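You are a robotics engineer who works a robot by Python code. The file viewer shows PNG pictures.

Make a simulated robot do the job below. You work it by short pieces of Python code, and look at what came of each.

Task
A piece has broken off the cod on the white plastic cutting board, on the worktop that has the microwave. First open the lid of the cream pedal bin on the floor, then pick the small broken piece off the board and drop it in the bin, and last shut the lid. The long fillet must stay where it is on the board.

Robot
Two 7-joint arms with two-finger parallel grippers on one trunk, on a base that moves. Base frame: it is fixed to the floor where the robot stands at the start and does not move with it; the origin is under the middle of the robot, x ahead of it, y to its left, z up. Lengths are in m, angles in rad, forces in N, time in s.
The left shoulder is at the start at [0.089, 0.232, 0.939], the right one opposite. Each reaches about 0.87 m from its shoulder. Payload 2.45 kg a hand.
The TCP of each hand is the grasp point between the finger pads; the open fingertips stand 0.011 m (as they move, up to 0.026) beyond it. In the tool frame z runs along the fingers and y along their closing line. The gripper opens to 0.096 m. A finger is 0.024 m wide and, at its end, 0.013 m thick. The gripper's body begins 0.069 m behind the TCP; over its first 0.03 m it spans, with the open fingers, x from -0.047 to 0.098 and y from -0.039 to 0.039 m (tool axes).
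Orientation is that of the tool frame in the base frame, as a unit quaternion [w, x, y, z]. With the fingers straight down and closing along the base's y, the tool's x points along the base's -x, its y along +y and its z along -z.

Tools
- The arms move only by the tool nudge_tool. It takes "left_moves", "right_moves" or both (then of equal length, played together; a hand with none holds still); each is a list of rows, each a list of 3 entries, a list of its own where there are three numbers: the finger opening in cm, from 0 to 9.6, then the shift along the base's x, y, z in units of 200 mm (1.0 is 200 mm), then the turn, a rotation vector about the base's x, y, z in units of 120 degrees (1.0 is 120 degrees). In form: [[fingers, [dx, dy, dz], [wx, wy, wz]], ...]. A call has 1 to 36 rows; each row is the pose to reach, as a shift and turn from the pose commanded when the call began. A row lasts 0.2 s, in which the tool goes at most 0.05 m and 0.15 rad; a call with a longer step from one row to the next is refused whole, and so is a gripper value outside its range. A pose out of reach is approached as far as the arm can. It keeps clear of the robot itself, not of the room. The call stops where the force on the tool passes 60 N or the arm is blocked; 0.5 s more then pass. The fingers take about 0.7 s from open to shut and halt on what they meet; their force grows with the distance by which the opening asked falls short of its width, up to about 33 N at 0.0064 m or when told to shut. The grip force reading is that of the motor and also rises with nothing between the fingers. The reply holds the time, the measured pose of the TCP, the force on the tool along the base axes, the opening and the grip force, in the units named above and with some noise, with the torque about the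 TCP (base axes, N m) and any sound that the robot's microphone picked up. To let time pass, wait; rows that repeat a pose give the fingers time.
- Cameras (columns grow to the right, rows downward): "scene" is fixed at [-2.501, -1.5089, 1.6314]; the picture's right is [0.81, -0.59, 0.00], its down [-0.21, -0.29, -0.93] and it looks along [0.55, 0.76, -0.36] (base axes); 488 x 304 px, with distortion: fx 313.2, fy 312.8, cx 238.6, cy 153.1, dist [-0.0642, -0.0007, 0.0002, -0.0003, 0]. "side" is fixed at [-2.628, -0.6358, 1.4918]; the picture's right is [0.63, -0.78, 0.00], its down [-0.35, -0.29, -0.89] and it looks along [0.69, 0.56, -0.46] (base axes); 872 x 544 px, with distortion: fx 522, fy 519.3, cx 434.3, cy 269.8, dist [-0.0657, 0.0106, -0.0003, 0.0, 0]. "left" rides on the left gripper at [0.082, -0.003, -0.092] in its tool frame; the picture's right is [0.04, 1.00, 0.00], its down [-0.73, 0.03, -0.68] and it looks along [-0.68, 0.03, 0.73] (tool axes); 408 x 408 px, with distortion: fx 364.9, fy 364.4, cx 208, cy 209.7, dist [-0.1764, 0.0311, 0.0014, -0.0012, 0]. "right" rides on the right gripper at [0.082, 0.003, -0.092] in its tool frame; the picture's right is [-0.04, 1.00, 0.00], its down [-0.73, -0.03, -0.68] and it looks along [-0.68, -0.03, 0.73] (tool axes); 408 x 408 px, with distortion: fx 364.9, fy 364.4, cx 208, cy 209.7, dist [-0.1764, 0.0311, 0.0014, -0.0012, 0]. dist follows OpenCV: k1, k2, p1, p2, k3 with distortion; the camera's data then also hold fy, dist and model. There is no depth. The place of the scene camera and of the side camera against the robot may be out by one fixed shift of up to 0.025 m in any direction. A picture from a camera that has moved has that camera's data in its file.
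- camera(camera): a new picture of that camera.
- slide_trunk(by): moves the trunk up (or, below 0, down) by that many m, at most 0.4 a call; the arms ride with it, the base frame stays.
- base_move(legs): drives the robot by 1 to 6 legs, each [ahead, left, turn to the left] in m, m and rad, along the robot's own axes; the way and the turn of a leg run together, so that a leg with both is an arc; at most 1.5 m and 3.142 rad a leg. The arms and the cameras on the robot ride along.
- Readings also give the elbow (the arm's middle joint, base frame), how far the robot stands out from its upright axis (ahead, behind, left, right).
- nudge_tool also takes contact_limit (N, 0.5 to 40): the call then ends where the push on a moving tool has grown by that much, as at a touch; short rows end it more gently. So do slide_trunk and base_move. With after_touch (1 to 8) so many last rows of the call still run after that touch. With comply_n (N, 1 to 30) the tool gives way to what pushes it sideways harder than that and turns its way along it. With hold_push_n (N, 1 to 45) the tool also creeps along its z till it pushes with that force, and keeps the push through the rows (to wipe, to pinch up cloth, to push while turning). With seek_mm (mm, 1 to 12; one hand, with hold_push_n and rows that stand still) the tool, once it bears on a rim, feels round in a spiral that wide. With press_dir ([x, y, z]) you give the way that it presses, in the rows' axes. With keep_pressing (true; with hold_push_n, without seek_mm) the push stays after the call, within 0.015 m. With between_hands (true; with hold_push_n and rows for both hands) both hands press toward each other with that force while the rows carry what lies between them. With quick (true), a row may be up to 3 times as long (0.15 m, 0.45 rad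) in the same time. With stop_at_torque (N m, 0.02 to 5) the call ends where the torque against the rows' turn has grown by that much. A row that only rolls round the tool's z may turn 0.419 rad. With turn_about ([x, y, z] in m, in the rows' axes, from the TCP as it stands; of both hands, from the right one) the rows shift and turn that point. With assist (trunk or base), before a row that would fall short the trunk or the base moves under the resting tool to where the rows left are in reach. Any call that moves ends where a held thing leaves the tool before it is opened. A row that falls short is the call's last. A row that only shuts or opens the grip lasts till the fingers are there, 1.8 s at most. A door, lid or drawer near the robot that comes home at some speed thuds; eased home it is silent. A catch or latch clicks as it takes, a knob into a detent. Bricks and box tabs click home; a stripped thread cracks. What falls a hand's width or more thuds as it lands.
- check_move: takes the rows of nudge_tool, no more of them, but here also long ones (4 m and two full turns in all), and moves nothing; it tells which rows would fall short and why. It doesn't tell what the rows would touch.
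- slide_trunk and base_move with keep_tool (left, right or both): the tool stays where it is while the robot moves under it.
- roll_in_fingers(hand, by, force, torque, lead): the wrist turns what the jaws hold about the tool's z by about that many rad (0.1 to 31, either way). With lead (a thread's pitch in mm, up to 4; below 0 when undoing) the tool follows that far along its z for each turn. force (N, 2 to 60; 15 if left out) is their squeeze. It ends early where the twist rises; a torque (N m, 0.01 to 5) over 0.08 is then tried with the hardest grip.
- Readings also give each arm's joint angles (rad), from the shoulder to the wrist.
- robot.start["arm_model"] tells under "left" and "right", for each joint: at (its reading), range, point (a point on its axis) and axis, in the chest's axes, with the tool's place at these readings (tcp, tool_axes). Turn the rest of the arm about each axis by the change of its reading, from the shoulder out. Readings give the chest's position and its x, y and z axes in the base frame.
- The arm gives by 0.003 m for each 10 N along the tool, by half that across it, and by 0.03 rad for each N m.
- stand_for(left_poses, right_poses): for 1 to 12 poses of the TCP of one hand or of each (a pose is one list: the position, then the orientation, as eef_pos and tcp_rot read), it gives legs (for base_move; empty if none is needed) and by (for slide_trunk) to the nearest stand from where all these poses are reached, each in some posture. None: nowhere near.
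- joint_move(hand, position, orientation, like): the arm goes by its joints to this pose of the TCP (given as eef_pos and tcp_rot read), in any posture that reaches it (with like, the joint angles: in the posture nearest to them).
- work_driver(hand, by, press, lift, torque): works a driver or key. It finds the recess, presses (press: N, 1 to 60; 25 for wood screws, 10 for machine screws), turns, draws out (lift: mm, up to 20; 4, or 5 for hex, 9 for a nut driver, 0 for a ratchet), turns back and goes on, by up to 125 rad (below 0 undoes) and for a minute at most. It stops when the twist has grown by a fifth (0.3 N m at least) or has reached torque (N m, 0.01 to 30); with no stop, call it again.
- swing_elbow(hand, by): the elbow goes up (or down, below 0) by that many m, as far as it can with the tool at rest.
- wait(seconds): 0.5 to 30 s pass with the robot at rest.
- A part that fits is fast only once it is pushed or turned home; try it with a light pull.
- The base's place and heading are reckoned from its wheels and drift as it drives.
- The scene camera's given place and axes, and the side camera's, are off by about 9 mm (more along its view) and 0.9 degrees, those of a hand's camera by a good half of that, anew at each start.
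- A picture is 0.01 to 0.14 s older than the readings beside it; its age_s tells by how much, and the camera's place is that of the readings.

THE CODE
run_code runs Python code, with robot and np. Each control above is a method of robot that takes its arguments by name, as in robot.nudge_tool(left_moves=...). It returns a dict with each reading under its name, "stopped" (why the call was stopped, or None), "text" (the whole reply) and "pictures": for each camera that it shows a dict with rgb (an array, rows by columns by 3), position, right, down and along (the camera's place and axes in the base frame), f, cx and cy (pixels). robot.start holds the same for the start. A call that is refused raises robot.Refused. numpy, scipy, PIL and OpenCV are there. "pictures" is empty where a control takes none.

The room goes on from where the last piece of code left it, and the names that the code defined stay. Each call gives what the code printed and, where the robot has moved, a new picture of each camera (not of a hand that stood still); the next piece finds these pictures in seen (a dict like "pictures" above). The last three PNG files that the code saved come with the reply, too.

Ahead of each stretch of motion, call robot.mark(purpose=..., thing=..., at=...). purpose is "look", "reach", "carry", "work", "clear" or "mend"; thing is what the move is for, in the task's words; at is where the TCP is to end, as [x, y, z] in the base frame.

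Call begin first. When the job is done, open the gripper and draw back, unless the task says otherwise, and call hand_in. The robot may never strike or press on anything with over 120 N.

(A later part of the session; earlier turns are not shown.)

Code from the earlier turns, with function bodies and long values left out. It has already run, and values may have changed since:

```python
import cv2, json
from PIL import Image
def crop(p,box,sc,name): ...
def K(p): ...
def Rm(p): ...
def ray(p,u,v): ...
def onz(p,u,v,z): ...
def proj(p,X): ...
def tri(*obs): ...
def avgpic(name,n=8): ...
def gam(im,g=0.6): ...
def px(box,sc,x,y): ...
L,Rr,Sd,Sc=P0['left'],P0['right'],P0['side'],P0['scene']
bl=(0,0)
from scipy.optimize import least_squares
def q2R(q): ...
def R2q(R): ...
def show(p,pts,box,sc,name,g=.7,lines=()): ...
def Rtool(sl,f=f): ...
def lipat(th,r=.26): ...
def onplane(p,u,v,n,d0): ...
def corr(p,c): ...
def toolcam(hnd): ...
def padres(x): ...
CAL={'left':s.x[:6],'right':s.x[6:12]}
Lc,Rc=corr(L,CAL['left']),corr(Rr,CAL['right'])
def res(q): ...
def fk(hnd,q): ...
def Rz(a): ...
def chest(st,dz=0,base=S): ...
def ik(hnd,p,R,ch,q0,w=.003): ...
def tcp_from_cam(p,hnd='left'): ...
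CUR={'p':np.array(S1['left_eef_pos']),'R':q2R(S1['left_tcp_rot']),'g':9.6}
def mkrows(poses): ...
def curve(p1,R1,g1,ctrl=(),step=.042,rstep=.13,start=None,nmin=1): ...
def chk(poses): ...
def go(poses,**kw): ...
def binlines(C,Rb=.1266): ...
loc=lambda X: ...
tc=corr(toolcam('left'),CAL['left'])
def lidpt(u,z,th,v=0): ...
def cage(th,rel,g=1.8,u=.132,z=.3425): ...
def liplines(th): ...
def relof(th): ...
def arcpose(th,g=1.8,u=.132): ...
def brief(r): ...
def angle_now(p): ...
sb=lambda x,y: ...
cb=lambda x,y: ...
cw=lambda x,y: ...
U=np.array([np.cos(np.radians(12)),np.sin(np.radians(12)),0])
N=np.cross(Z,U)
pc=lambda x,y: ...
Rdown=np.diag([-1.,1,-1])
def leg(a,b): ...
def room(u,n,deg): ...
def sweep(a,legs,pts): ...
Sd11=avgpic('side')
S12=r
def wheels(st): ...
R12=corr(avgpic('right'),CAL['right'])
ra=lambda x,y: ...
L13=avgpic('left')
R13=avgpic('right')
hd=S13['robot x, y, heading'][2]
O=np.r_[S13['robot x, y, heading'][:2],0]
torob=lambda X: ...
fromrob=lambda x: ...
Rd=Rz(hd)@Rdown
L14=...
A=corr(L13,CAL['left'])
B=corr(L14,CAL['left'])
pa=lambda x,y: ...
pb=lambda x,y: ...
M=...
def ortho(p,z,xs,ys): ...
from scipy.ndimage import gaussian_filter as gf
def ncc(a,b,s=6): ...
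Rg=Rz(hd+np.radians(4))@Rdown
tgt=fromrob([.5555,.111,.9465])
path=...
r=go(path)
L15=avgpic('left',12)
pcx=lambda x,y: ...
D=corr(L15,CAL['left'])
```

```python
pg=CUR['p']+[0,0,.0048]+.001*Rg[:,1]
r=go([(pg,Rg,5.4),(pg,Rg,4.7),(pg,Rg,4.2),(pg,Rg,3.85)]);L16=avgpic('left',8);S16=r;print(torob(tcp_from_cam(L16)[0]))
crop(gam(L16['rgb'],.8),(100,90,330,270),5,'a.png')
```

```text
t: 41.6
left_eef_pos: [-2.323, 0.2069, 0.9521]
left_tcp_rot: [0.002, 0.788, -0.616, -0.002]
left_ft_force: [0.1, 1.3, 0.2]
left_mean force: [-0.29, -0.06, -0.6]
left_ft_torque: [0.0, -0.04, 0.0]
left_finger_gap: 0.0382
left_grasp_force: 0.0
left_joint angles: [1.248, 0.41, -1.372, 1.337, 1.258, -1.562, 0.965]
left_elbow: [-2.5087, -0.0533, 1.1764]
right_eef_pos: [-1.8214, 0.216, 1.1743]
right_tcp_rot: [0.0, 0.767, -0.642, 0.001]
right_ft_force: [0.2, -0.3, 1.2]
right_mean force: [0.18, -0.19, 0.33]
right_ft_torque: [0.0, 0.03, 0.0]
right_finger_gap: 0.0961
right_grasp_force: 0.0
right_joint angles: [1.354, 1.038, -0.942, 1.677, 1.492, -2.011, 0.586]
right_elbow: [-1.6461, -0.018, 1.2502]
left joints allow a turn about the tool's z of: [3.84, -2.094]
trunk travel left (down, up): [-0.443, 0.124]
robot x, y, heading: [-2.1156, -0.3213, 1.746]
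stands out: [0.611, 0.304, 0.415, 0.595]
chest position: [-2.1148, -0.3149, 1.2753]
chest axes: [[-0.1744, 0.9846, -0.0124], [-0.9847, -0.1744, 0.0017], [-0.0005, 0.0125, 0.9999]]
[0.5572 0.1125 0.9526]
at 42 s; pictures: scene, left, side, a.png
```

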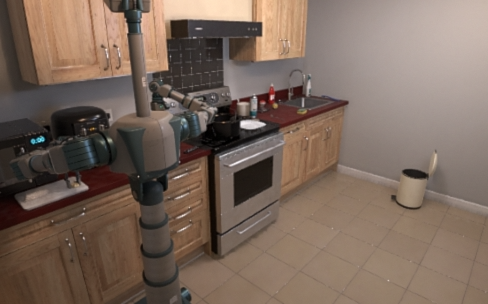

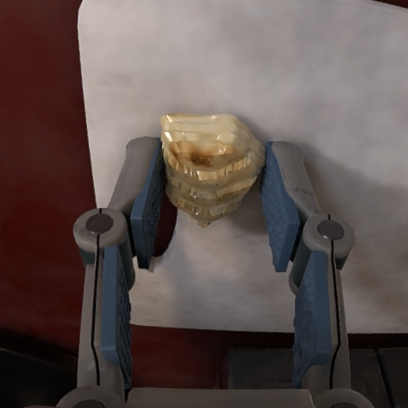

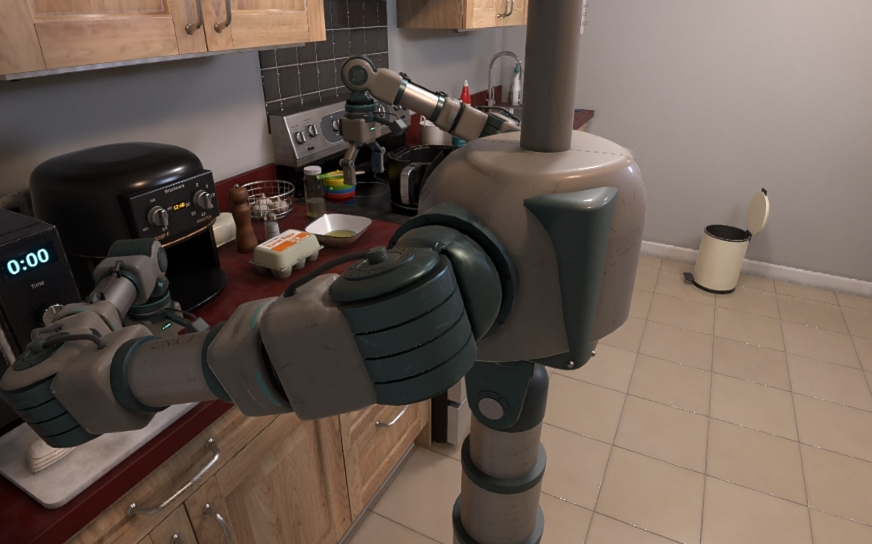

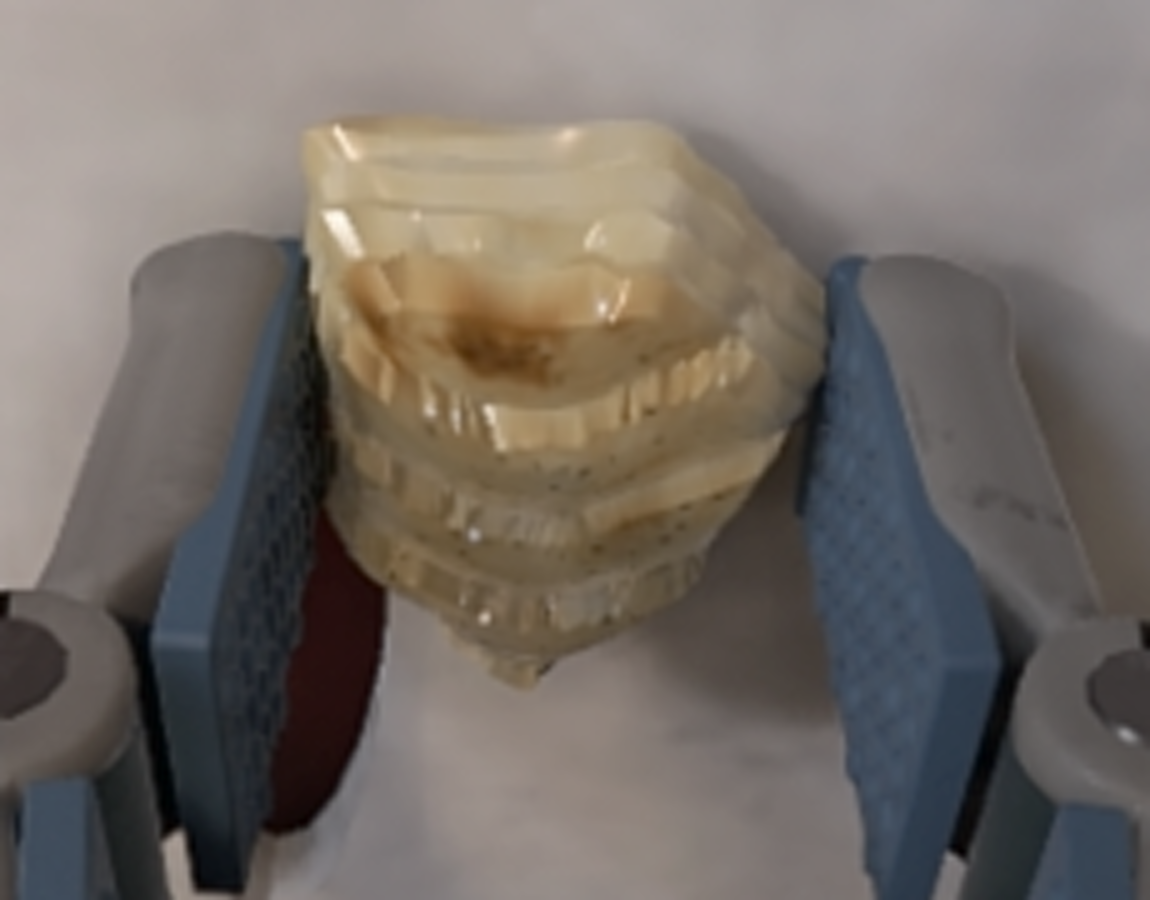

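```python
r=go([(pg,Rg,3.54)]);L17=avgpic('left',8);S17=r
crop(gam(L17['rgb'],.8),(100,90,330,270),5,'a.png')
```

```text
t: 42.4
left_eef_pos: [-2.3226, 0.2067, 0.9521]
left_tcp_rot: [0.004, 0.788, -0.616, -0.001]
left_ft_force: [0.2, -0.3, -0.4]
left_mean force: [-0.05, 0.28, 0.07]
left_ft_torque: [0.0, 0.0, -0.01]
left_finger_gap: 0.0343
left_grasp_force: 0.8
left_joint angles: [1.248, 0.408, -1.372, 1.335, 1.258, -1.564, 0.965]
left_elbow: [-2.5109, -0.0546, 1.1777]
right_eef_pos: [-1.8213, 0.216, 1.1743]
right_tcp_rot: [0.0, 0.766, -0.642, 0.001]
right_ft_force: [0.0, -0.6, 0.2]
right_mean force: [-0.16, -0.19, -0.08]
right_ft_torque: [0.01, 0.02, 0.04]
right_finger_gap: 0.0961
right_grasp_force: 0.1
right_joint angles: [1.354, 1.038, -0.942, 1.677, 1.492, -2.011, 0.586]
right_elbow: [-1.6461, -0.018, 1.2502]
left joints allow a turn about the tool's z of: [3.84, -2.094]
trunk travel left (down, up): [-0.443, 0.124]
robot x, y, heading: [-2.1156, -0.3213, 1.746]
stands out: [0.611, 0.304, 0.415, 0.595]
chest position: [-2.1148, -0.3149, 1.2753]
chest axes: [[-0.1744, 0.9846, -0.0123], [-0.9847, -0.1744, 0.0017], [-0.0005, 0.0124, 0.9999]]
at 42 s; pictures: scene, left, side, a.png
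```

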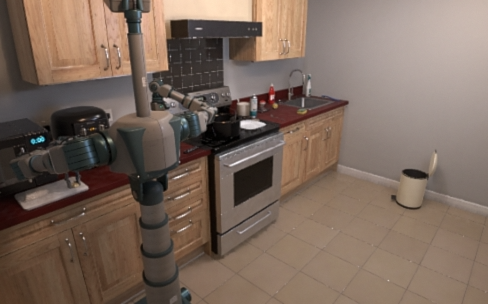

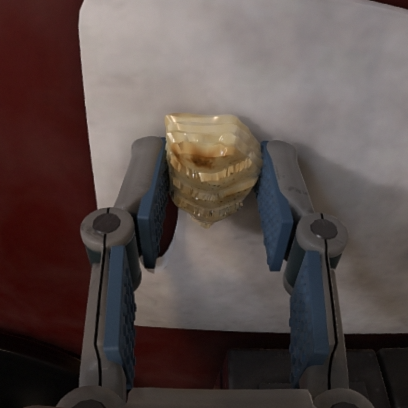

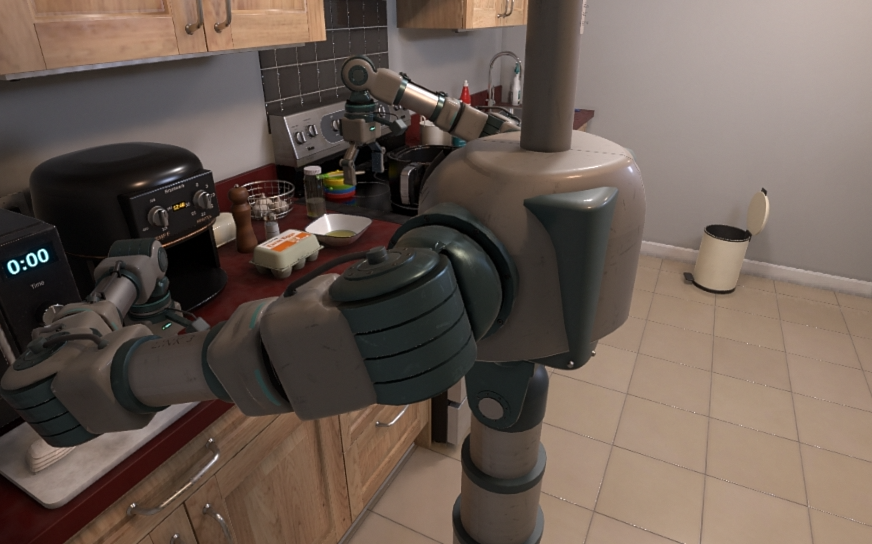

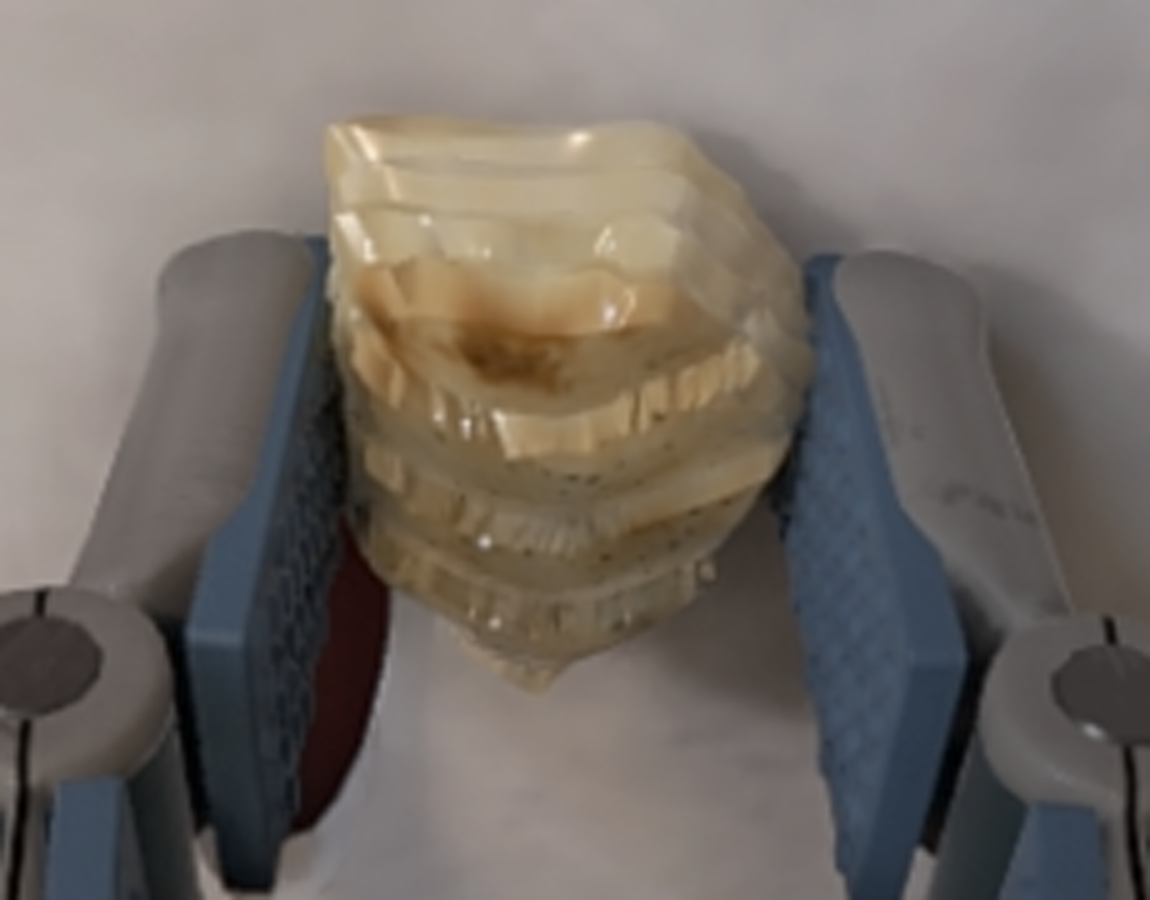

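```python
r=go([(pg,Rg,3.22)]);L18=avgpic('left',8);S18=r
crop(gam(L18['rgb'],.8),(100,90,330,270),5,'a.png')
```

```text
t: 43.0
left_eef_pos: [-2.3229, 0.2065, 0.9517]
left_tcp_rot: [0.0, 0.788, -0.616, -0.001]
left_ft_force: [0.2, 0.2, 0.6]
left_mean force: [0.2, -0.3, 0.03]
left_ft_torque: [-0.01, -0.02, 0.02]
left_finger_gap: 0.0314
left_grasp_force: 1.1
left_joint angles: [1.246, 0.415, -1.37, 1.342, 1.257, -1.557, 0.967]
left_elbow: [-2.5101, -0.0586, 1.1757]
right_eef_pos: [-1.8213, 0.2159, 1.1743]
right_tcp_rot: [0.0, 0.766, -0.642, 0.001]
right_ft_force: [-0.1, -0.6, -0.2]
right_mean force: [0.05, 0.09, -0.18]
right_ft_torque: [-0.02, 0.0, -0.02]
right_finger_gap: 0.0961
right_grasp_force: 0.2
right_joint angles: [1.354, 1.038, -0.942, 1.677, 1.492, -2.011, 0.586]
right_elbow: [-1.6461, -0.018, 1.2502]
left joints allow a turn about the tool's z of: [3.84, -2.094]
trunk travel left (down, up): [-0.443, 0.124]
robot x, y, heading: [-2.1156, -0.3213, 1.746]
stands out: [0.609, 0.304, 0.417, 0.595]
chest position: [-2.1149, -0.315, 1.2753]
chest axes: [[-0.1744, 0.9846, -0.0123], [-0.9847, -0.1744, 0.0016], [-0.0005, 0.0124, 0.9999]]
at 43 s; pictures: scene, side, a.png
```

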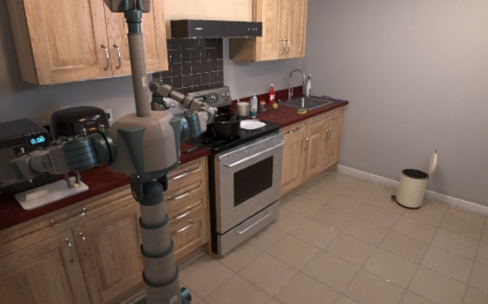

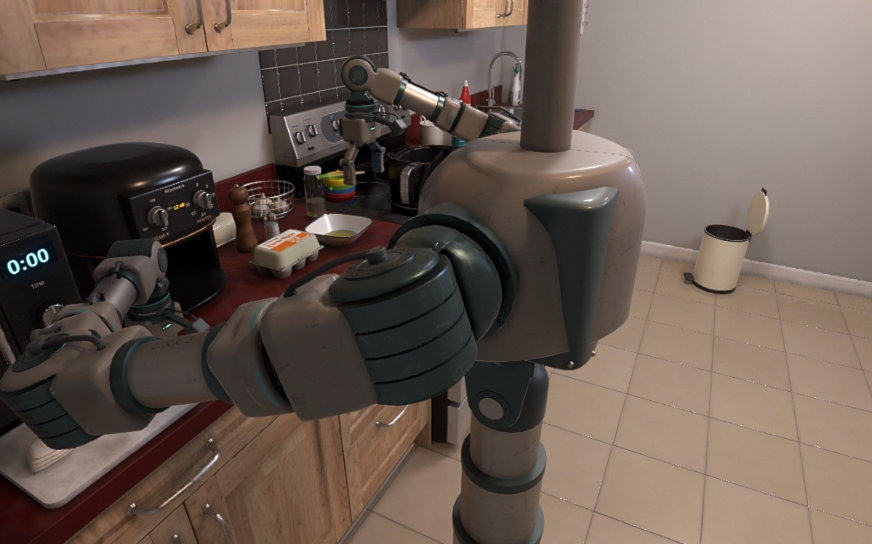

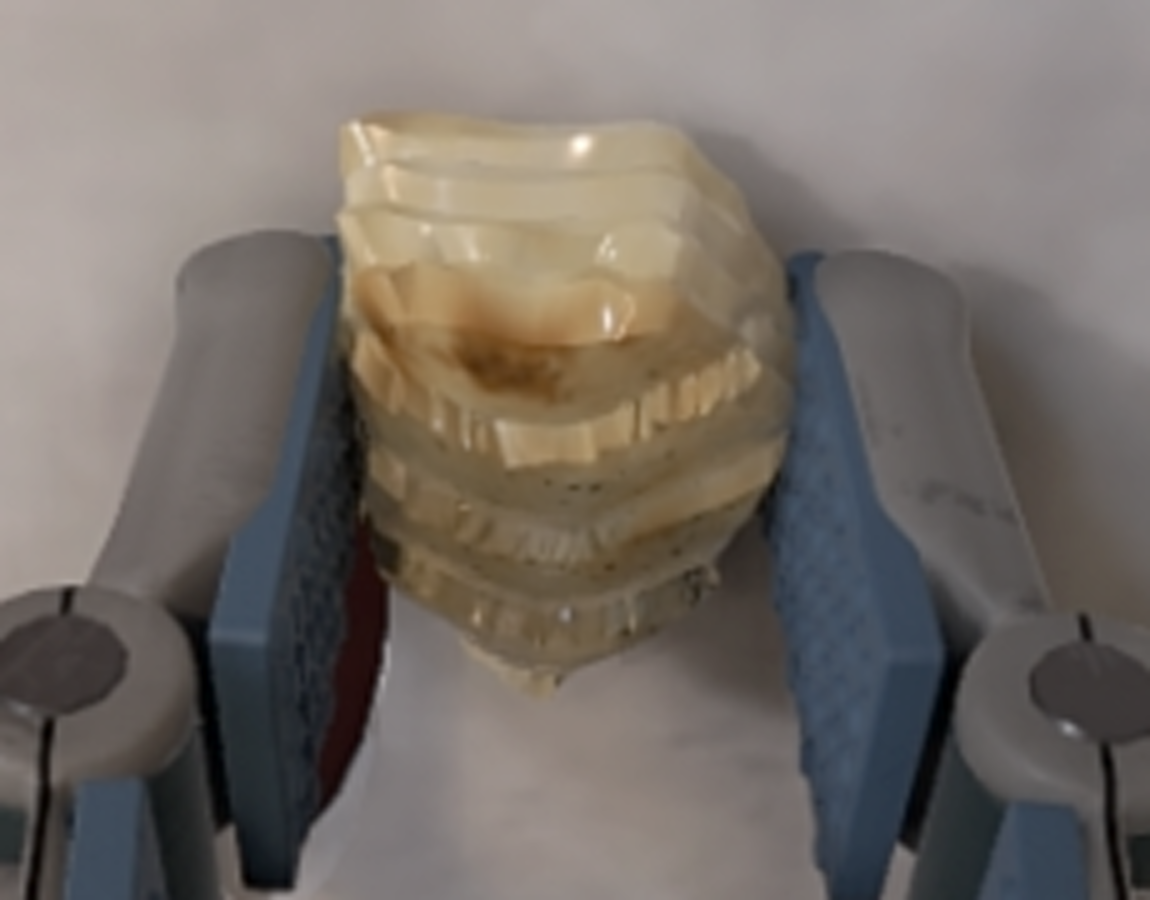

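```python
robot.mark(purpose='carry',thing='small broken piece of cod',at=[0.55,-0.22,0.37])
G=3.22
r=go([(pg+[0,0,d],Rg,G) for d in(.004,.012,.022,.03)]);L19=avgpic('left',8);S19=r
crop(gam(L19['rgb'],.8),(100,90,330,270),5,'a.png')
def slip(a,b):
    t=a['rgb'][125:205,180:245].astype(np.float32);m=cv2.matchTemplate(b['rgb'][105:225,160:265].astype(np.float32),t,cv2.TM_CCOEFF_NORMED)
    y,x=np.unravel_index(m.argmax(),m.shape)
    sub=lambda a,b,c:(a-c)/(2*(a-2*b+c))
    if 0<y<40 and 0<x<40: return x-20+sub(*m[y,x-1:x+2]),y-20+sub(*m[y-1:y+2,x]),m.max()
    return x-20,y-20,m.max()
print(slip(L18,L19))
```

```text
t: 44.4
left_eef_pos: [-2.3222, 0.2076, 0.982]
left_tcp_rot: [0.0, 0.788, -0.616, -0.001]
left_ft_force: [-0.7, -0.4, -0.7]
left_ft_torque: [0.03, 0.0, 0.01]
left_finger_gap: 0.0314
left_grasp_force: 1.4
left_joint angles: [1.3, 0.424, -1.372, 1.37, 1.302, -1.595, 0.984]
left_elbow: [-2.5137, -0.0509, 1.1926]
right_eef_pos: [-1.8213, 0.216, 1.1744]
right_tcp_rot: [0.0, 0.766, -0.642, 0.001]
right_ft_force: [-0.3, -0.3, -0.1]
right_ft_torque: [0.02, -0.01, 0.02]
right_finger_gap: 0.0961
right_grasp_force: 0.0
right_joint angles: [1.356, 1.037, -0.942, 1.677, 1.494, -2.012, 0.586]
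right_elbow: [-1.6461, -0.018, 1.2502]
left joints allow a turn about the tool's z of: [4.014, -2.094]
trunk travel left (down, up): [-0.443, 0.124]
robot x, y, heading: [-2.1156, -0.3213, 1.746]
stands out: [0.61, 0.304, 0.42, 0.595]
chest position: [-2.1143, -0.3145, 1.2744]
chest axes: [[-0.1744, 0.9846, -0.0125], [-0.9847, -0.1744, 0.0016], [-0.0006, 0.0126, 0.9999]]
(np.float64(0.18809334933757782), np.float64(-0.06828615814447403), np.float32(0.9894787))
at 44 s; pictures: scene, left, side, a.png
```

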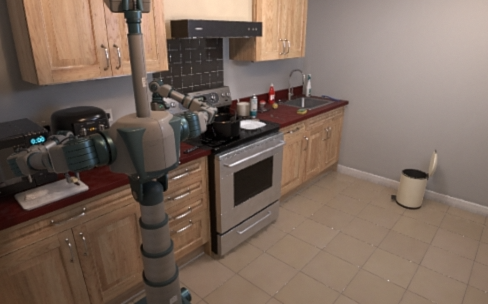

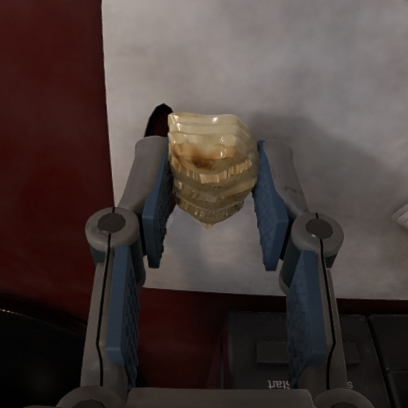

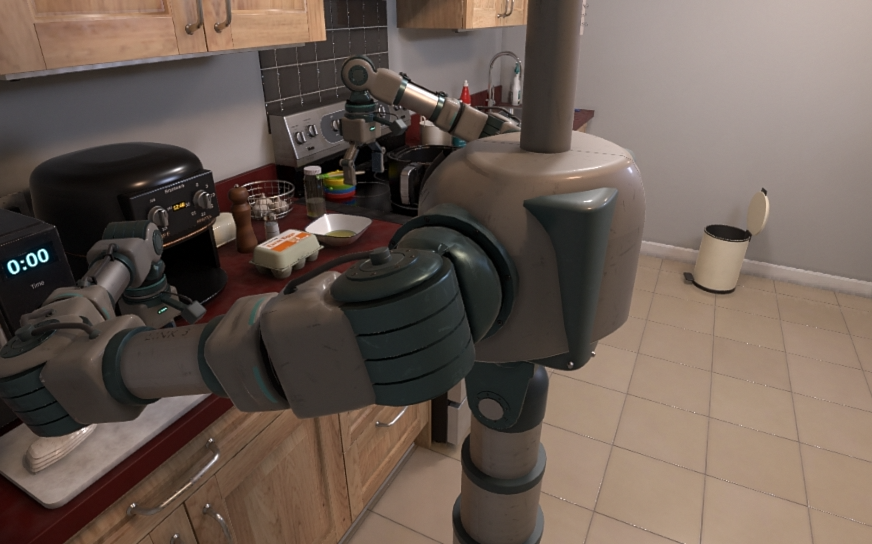

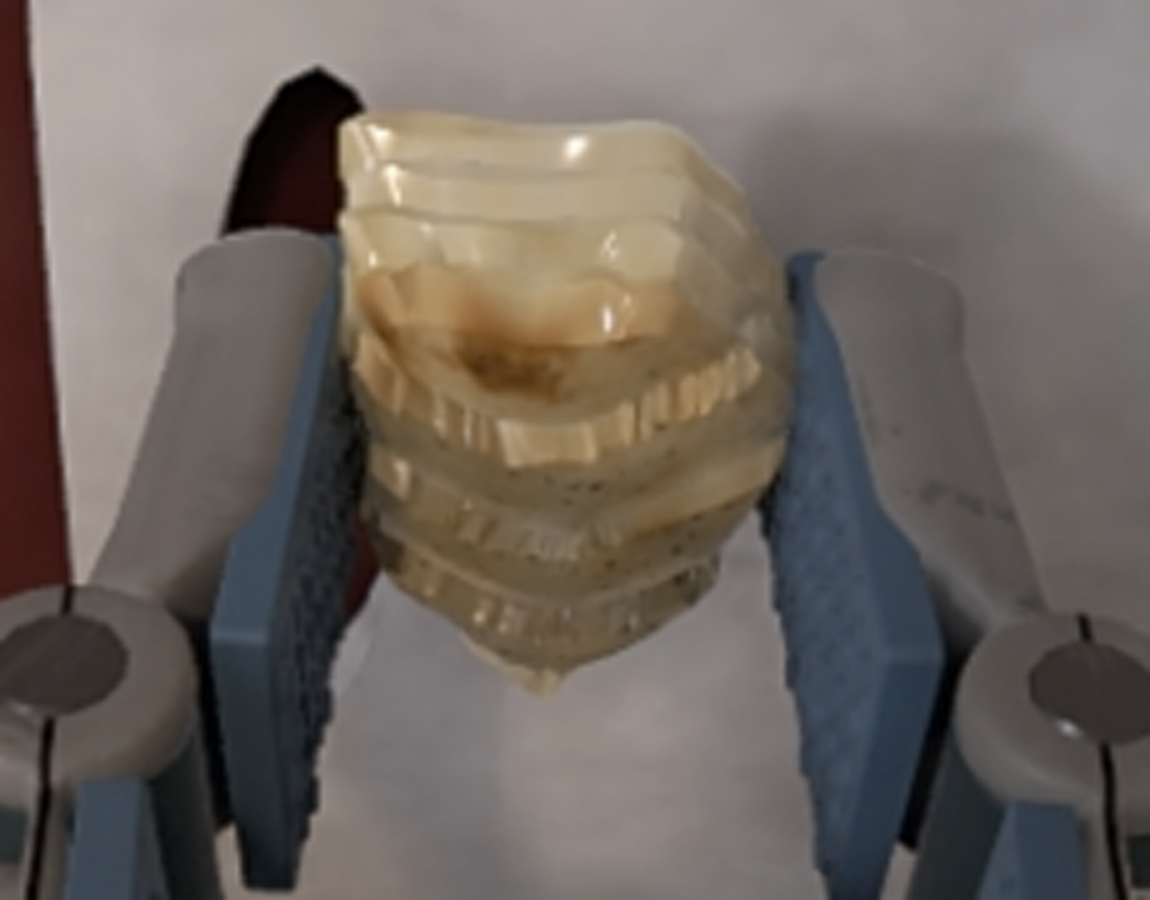

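```python
tgt=fromrob([.41,.14,1.06])
path=curve(tgt,Rd,G,ctrl=[fromrob([.54,.115,1.05])],step=.025)
c=chk(path)
if 'every row' in c['text']:
    r=go(path);L20=avgpic('left',8);S20=r;print(slip(L18,L20))
    crop(gam(L20['rgb'],.8),(0,0,408,408),2,'a.png')
# where the robot really is: worktop features seen by hand cameras against the fixed side camera
A=corr(L13,CAL['left']);Rb=corr(R13,CAL['right'])
for k,(p,uv,z,uv2,z2) in {'boardFR':(A,cw(262,268),.92,sb(872,232),.915),'mw':(A,cw(484,716),.915,sb(416,183),.91),'spoon':(Rb,(120,79),.91,(369,255),.905)}.items():
    X=onz(p,*uv,z);Y=onz(Sd,*uv2,z2);print(k,X@np.c_[U,N],Y@np.c_[U,N])
e1=onz(A,*cw(100,205),.91);e2=onz(A,*cw(1000,238),.91);print('edge dir',np.degrees(np.arctan2(*(e1-e2)[1::-1])),e1@N,e2@N)
e1=onz(R12,100,276,.903);e2=onz(R12,350,272.3,.903);print('edge dir before',np.degrees(np.arctan2(*(e1-e2)[1::-1])))
w=[onz(Lc,*px(bl,5,x,y),0) for x,y in((70,587),(1000,402))]+[onz(Lc,407,54,0)];print('wall dir',[np.degrees(np.arctan2(*(x-w[0])[1::-1]))-90 for x in w[1:]])
```

```text
8 rows: every row is in reach
t: 46.5
left_eef_pos: [-2.3243, 0.0591, 1.0606]
left_tcp_rot: [0.002, 0.767, -0.642, -0.001]
left_ft_force: [-0.7, -0.2, -0.3]
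left_ft_torque: [0.01, 0.0, -0.02]
left_finger_gap: 0.0314
left_grasp_force: 0.7
left_joint angles: [1.325, 0.702, -1.288, 2.046, 1.445, -1.765, 1.304]
left_elbow: [-2.5913, -0.1042, 1.2095]
right_eef_pos: [-1.8214, 0.2157, 1.1744]
right_tcp_rot: [0.0, 0.766, -0.642, 0.001]
right_ft_force: [0.8, -0.1, -0.6]
right_ft_torque: [0.0, 0.01, -0.01]
right_finger_gap: 0.0961
right_grasp_force: 0.0
right_joint angles: [1.356, 1.037, -0.942, 1.674, 1.492, -2.012, 0.583]
right_elbow: [-1.6461, -0.018, 1.2502]
left joints allow a turn about the tool's z of: [4.189, -1.745]
trunk travel left (down, up): [-0.443, 0.124]
robot x, y, heading: [-2.1156, -0.3213, 1.746]
stands out: [0.531, 0.304, 0.502, 0.594]
chest position: [-2.1165, -0.3159, 1.2758]
chest axes: [[-0.1743, 0.9846, -0.0118], [-0.9847, -0.1743, 0.001], [-0.001, 0.0118, 0.9999]]
(np.float64(-0.15063144266605377), np.float64(-0.4166122376918793), np.float32(0.90923))
boardFR [-2.1885  0.6192] [-2.2414  0.5856]
mw [-2.2504  0.8464] [-2.3135  0.8069]
spoon [-1.6381  0.6472] [-1.6847  0.6388]
edge dir 10.50522738211715 0.6008615462015963 0.608163347564993
edge dir before 10.454583008583102
wall dir [np.float64(11.946290235097095), np.float64(12.059137862061618)]
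at 46 s; pictures: scene, left, side, a.png
```

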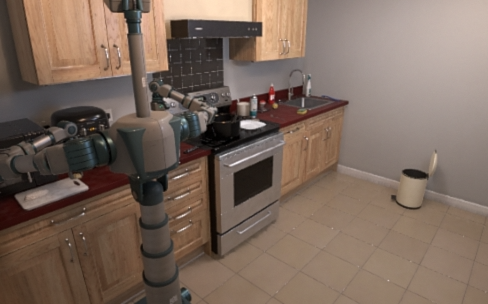

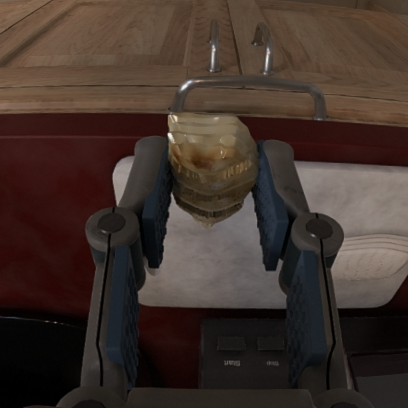

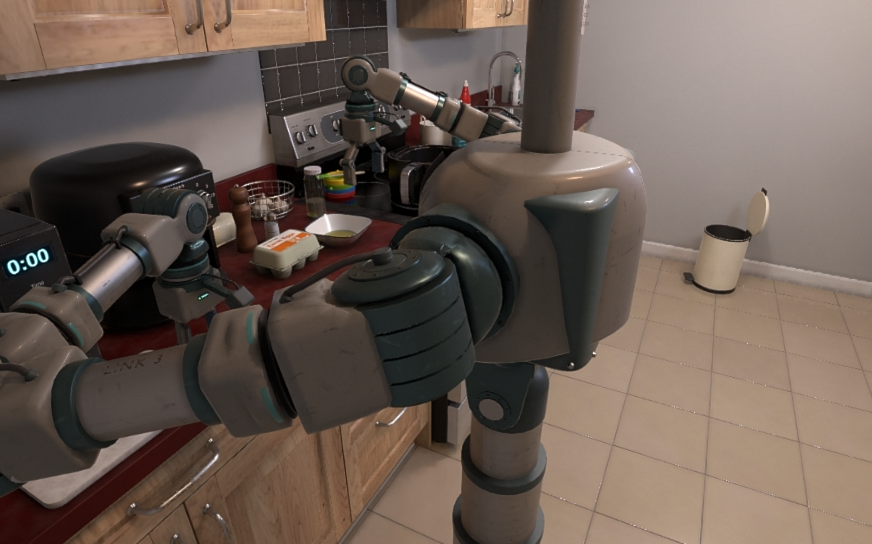

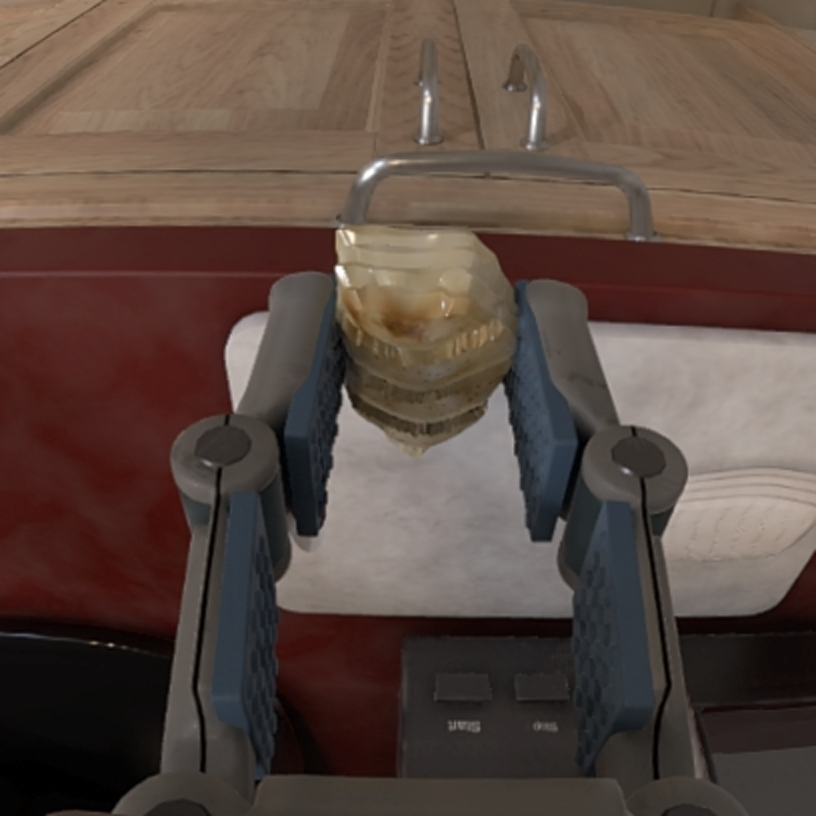

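```python
L20=avgpic('left',16)
ims=[cv2.resize(np.ascontiguousarray(gam(p['rgb'],.7)[105:235,158:268]),None,fx=5,fy=5,interpolation=cv2.INTER_CUBIC) for p in(L18,L19,L20)]
im=np.hstack(ims)
for y in(45,270,390,615): im[y]=(0,255,0)
Image.fromarray(im).save('a.png')
```

```text
at 46 s; pictures: a.png
```

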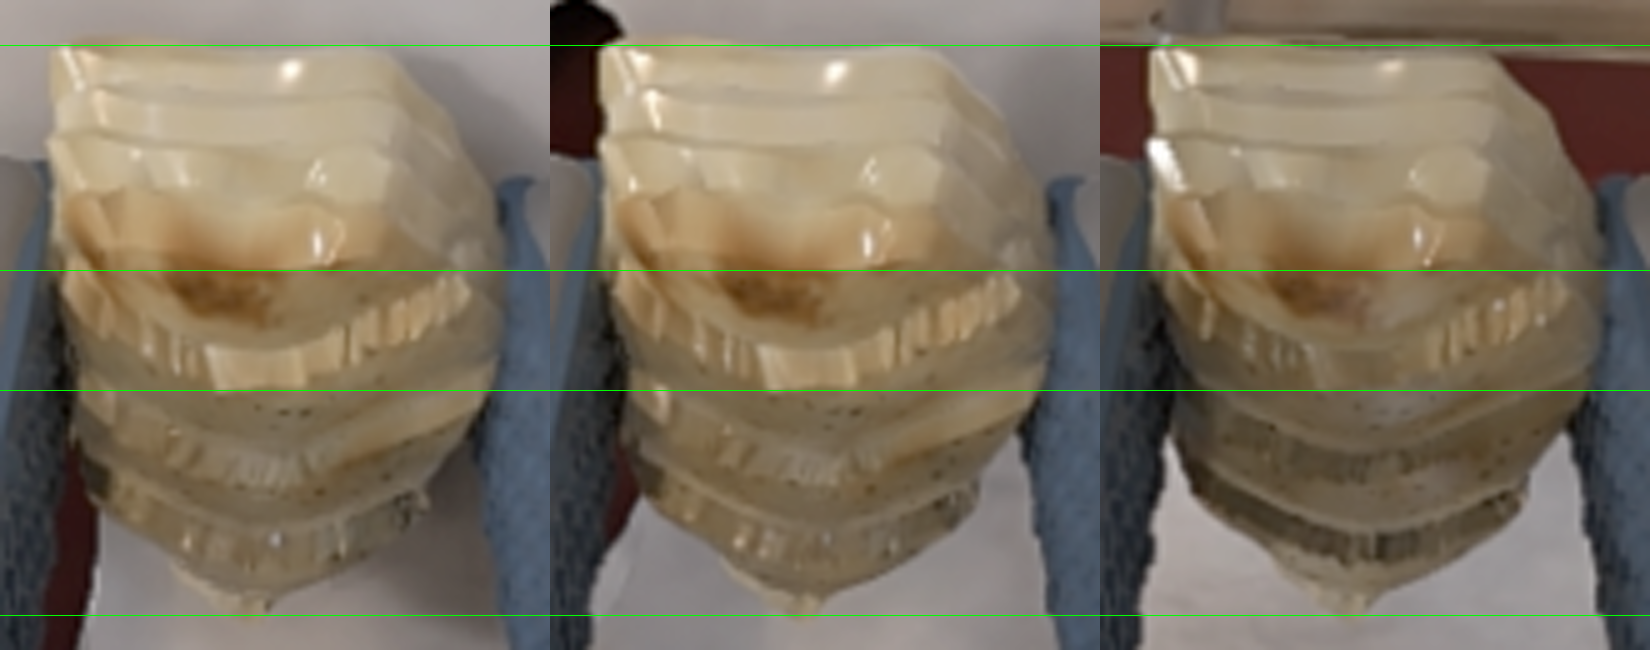

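```python
a=np.array(S20['robot x, y, heading']);b=np.array([-.63,-.462,a[2]]);l=leg(a,b);print(l,np.hypot(*l[:2]))
r=robot.base_move(legs=[l]);print(r['text']);S21=r;L21=avgpic('left');R21=avgpic('right');Sd21=avgpic('side');print(slip(L20,L21))
crop(gam(np.hstack([R12['rgb'],R21['rgb']]),.7),(0,0,816,408),2,'a.png')
crop(np.vstack([Sd['rgb'][330:520,0:260],Sd21['rgb'][330:520,0:260]]),(0,0,260,380),3,'b.png')
```

```text
[-0.3974990311235727, -1.4383318011696127, 0.0] 1.4922479184103428
t: 54.0
left_eef_pos: [-0.862, -0.0731, 1.0612]
left_tcp_rot: [0.002, 0.758, -0.653, 0.0]
left_ft_force: [-0.6, 0.9, 0.0]
left_ft_torque: [0.01, 0.02, 0.0]
left_finger_gap: 0.0314
left_grasp_force: 1.2
left_joint angles: [1.323, 0.707, -1.286, 2.046, 1.449, -1.763, 1.299]
left_elbow: [-1.1346, -0.2334, 1.2122]
right_eef_pos: [-0.3549, 0.0702, 1.174]
right_tcp_rot: [0.0, 0.758, -0.653, 0.001]
right_ft_force: [-0.9, 0.4, 0.1]
right_ft_torque: [-0.03, 0.0, 0.0]
right_finger_gap: 0.0961
right_grasp_force: 0.0
right_joint angles: [1.358, 1.033, -0.942, 1.676, 1.492, -2.014, 0.588]
right_elbow: [-0.1842, -0.1688, 1.2508]
trunk travel left (down, up): [-0.442, 0.124]
robot x, y, heading: [-0.6647, -0.4589, 1.72]
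stands out: [0.531, 0.314, 0.503, 0.594]
chest position: [-0.6615, -0.4529, 1.2751]
chest axes: [[-0.1484, 0.9888, -0.012], [-0.9889, -0.1484, 0.0012], [-0.0006, 0.0121, 0.9999]]
(np.float64(-0.2982148230075836), np.float64(-0.08612679690122604), np.float32(0.83282375))
at 54 s; pictures: scene, right, left, side, a.png, b.png
```

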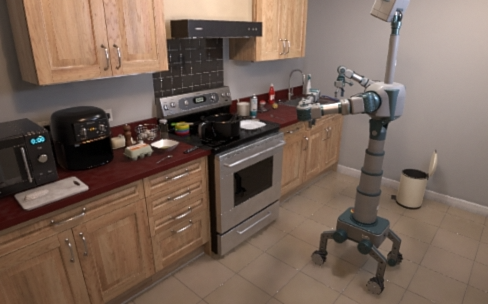

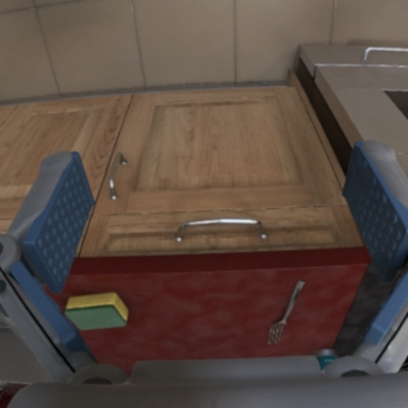

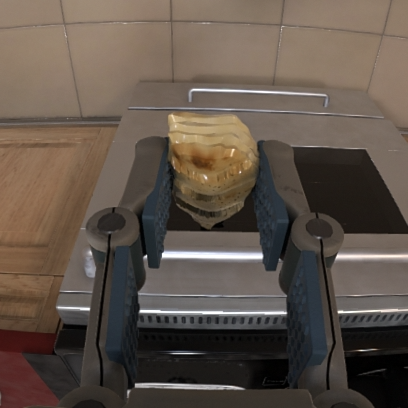

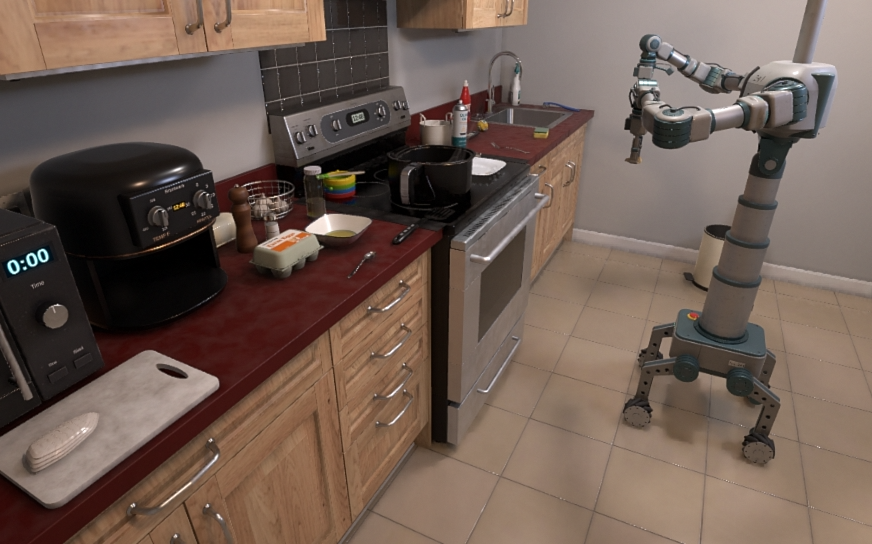

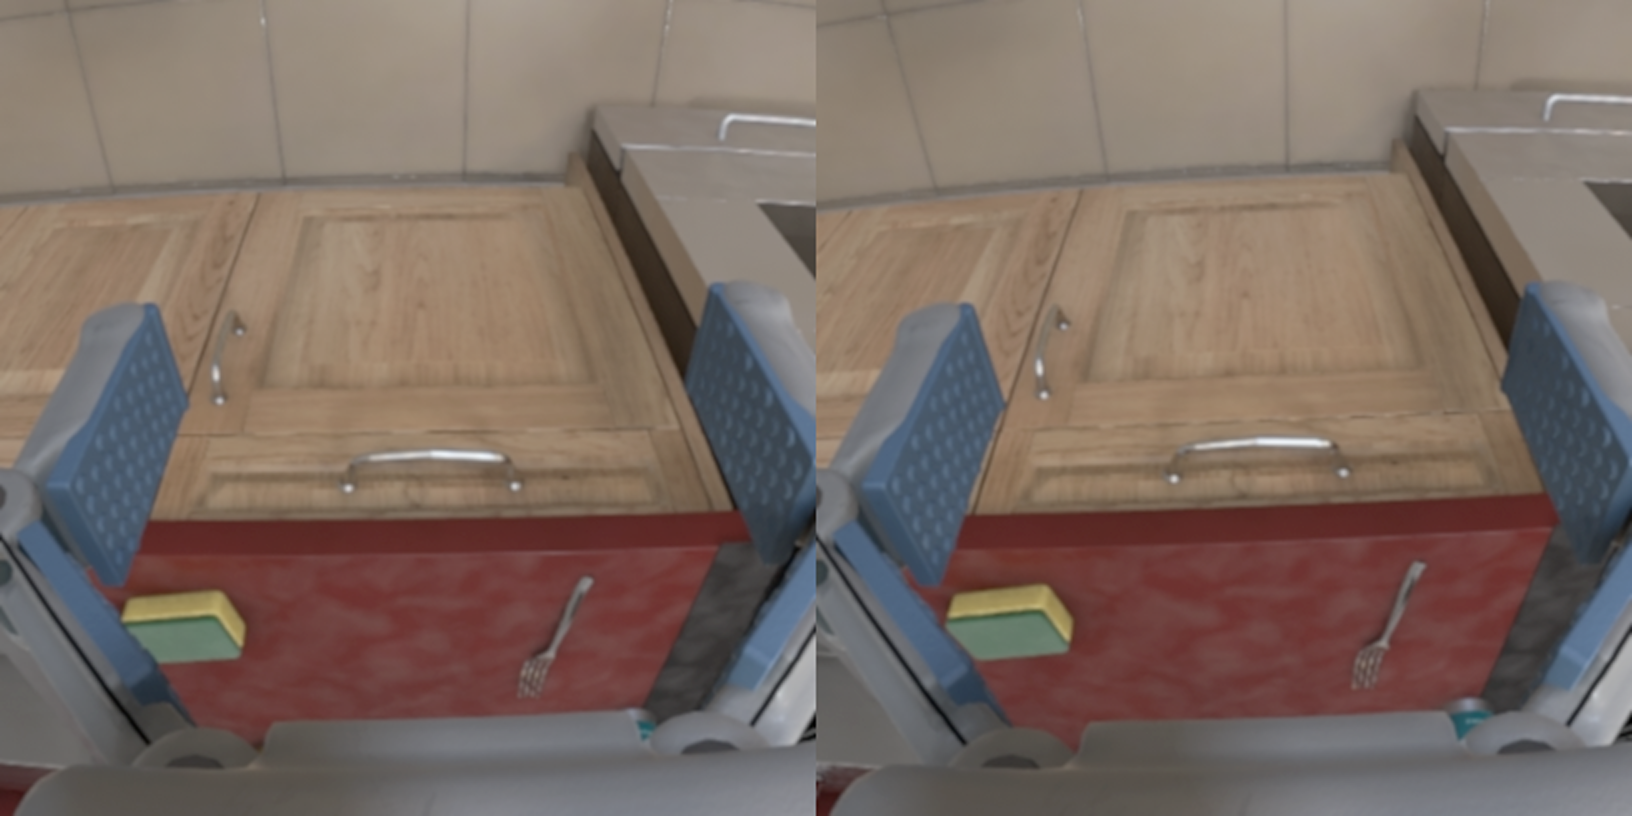

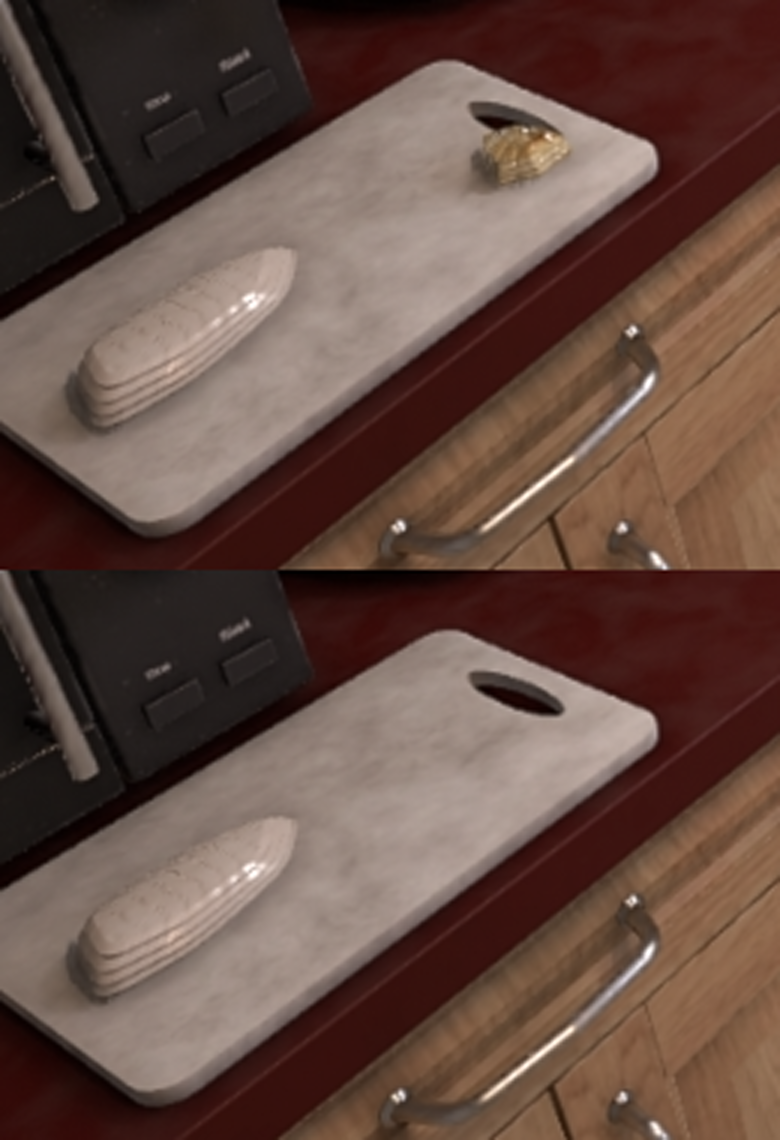

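```python
Rb=corr(R21,CAL['right']);c2=lambda x,y:px((0,0),2,x,y)
mm=[((587,578),(1420,563),.906),((222,591),(1046,585),.903),((719,545),(1552,526),.903),((596,106),(1417,89),0),((284,178),(1107,173),0),((68,8),(886,14),0)]
Xa=np.array([onz(R12,*c2(*a_),z)[:2] for a_,b_,z in mm]);Xb=np.array([onz(Rb,*c2(b_[0]-816,b_[1]),z)[:2] for a_,b_,z in mm])
s=least_squares(lambda q:((Xb@Rz(q[2])[:2,:2].T+q[:2])-Xa).ravel(),[0,0,0]);print(s.x,np.round(s.fun,3))
a=np.array(S21['robot x, y, heading']);a12=np.r_[Rz(s.x[2])[:2,:2]@a[:2]+s.x[:2],a[2]+s.x[2]];print(a12,S12['robot x, y, heading'])
print('wheel hubs',[onz(Sd,*uv,.05) for uv in((648,416),(768,450),(637,415),(758,453))])
l=leg(a12,np.array([.068,-.221,0.003]));print(l)
sweep(a12,[l],np.array([[0,0],[.29,.25],[.29,-.25],[.35,.53],[.53,-.43],[.24,-.63]]))
if np.abs(s.fun).max()<.015:
    r=robot.base_move(legs=[l]);print(r['text']);S22=r;L22=avgpic('left');R22=avgpic('right');Sd22=avgpic('side');print(slip(L20,L22))
    crop(np.hstack([Sd11['rgb'][150:380,610:800],Sd22['rgb'][150:380,610:800]]),(0,0,380,230),4,'b.png')
```

```text
[-0.0143  0.039   0.0198] [-0.001  0.     0.001 -0.001  0.001  0.002  0.002  0.    -0.001 -0.003
 -0.003  0.002]
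[-0.6697 -0.4329  1.7398] [-0.6311, -0.462, 1.786]
wheel hubs [array([-0.8991, -0.317 ,  0.05  ]), array([-0.804, -0.737,  0.05 ]), array([-0.9206, -0.2802,  0.05  ]), array([-0.8431, -0.7097,  0.05  ])]
[0.7248306985344023, -0.4870561561971653, -1.7368411094157072]
[[-0.62, -0.16], [-0.74, 0.2], [-0.28, 0.01], [-0.98, 0.36], [-0.02, 0.16], [0.05, -0.18]]
[[-0.46, -0.09], [-0.45, 0.29], [-0.08, -0.05], [-0.62, 0.52], [0.21, 0.01], [0.17, -0.34]]
[[-0.29, -0.08], [-0.15, 0.28], [0.09, -0.17], [-0.23, 0.55], [0.38, -0.21], [0.22, -0.52]]
[[-0.12, -0.13], [0.13, 0.16], [0.2, -0.34], [0.15, 0.45], [0.46, -0.48], [0.21, -0.72]]
[[0.02, -0.23], [0.36, -0.05], [0.25, -0.53], [0.47, 0.22], [0.45, -0.76], [0.13, -0.9]]
t: 59.3
left_eef_pos: [0.4866, -0.145, 1.0607]
left_tcp_rot: [-0.002, 0.023, 1.0, 0.002]
left_ft_force: [-0.1, 0.4, -0.7]
left_ft_torque: [0.02, 0.03, 0.0]
left_finger_gap: 0.0314
left_grasp_force: 0.5
left_joint angles: [1.325, 0.702, -1.286, 2.044, 1.449, -1.765, 1.302]
left_elbow: [0.3825, 0.1537, 1.2132]
right_eef_pos: [0.5302, -0.6695, 1.1737]
right_tcp_rot: [-0.001, 0.023, 1.0, -0.001]
right_ft_force: [1.6, -0.6, 1.1]
right_ft_torque: [-0.02, 0.02, -0.01]
right_finger_gap: 0.0961
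right_grasp_force: 0.1
right_joint angles: [1.356, 1.037, -0.942, 1.674, 1.492, -2.012, 0.583]
right_elbow: [0.2627, -0.7878, 1.2498]
trunk travel left (down, up): [-0.443, 0.124]
robot x, y, heading: [0.0656, -0.2648, -0.045]
stands out: [0.531, 0.311, 0.502, 0.595]
chest position: [0.0777, -0.2655, 1.2752]
chest axes: [[0.9989, -0.0461, -0.0118], [0.0461, 0.9989, 0.0013], [0.0118, -0.0019, 0.9999]]
cut short: leg 1
(np.float64(0.7672218829393387), np.float64(0.3942801356315613), np.float32(0.8575901))
at 59 s; pictures: scene, right, left, side, b.png
```

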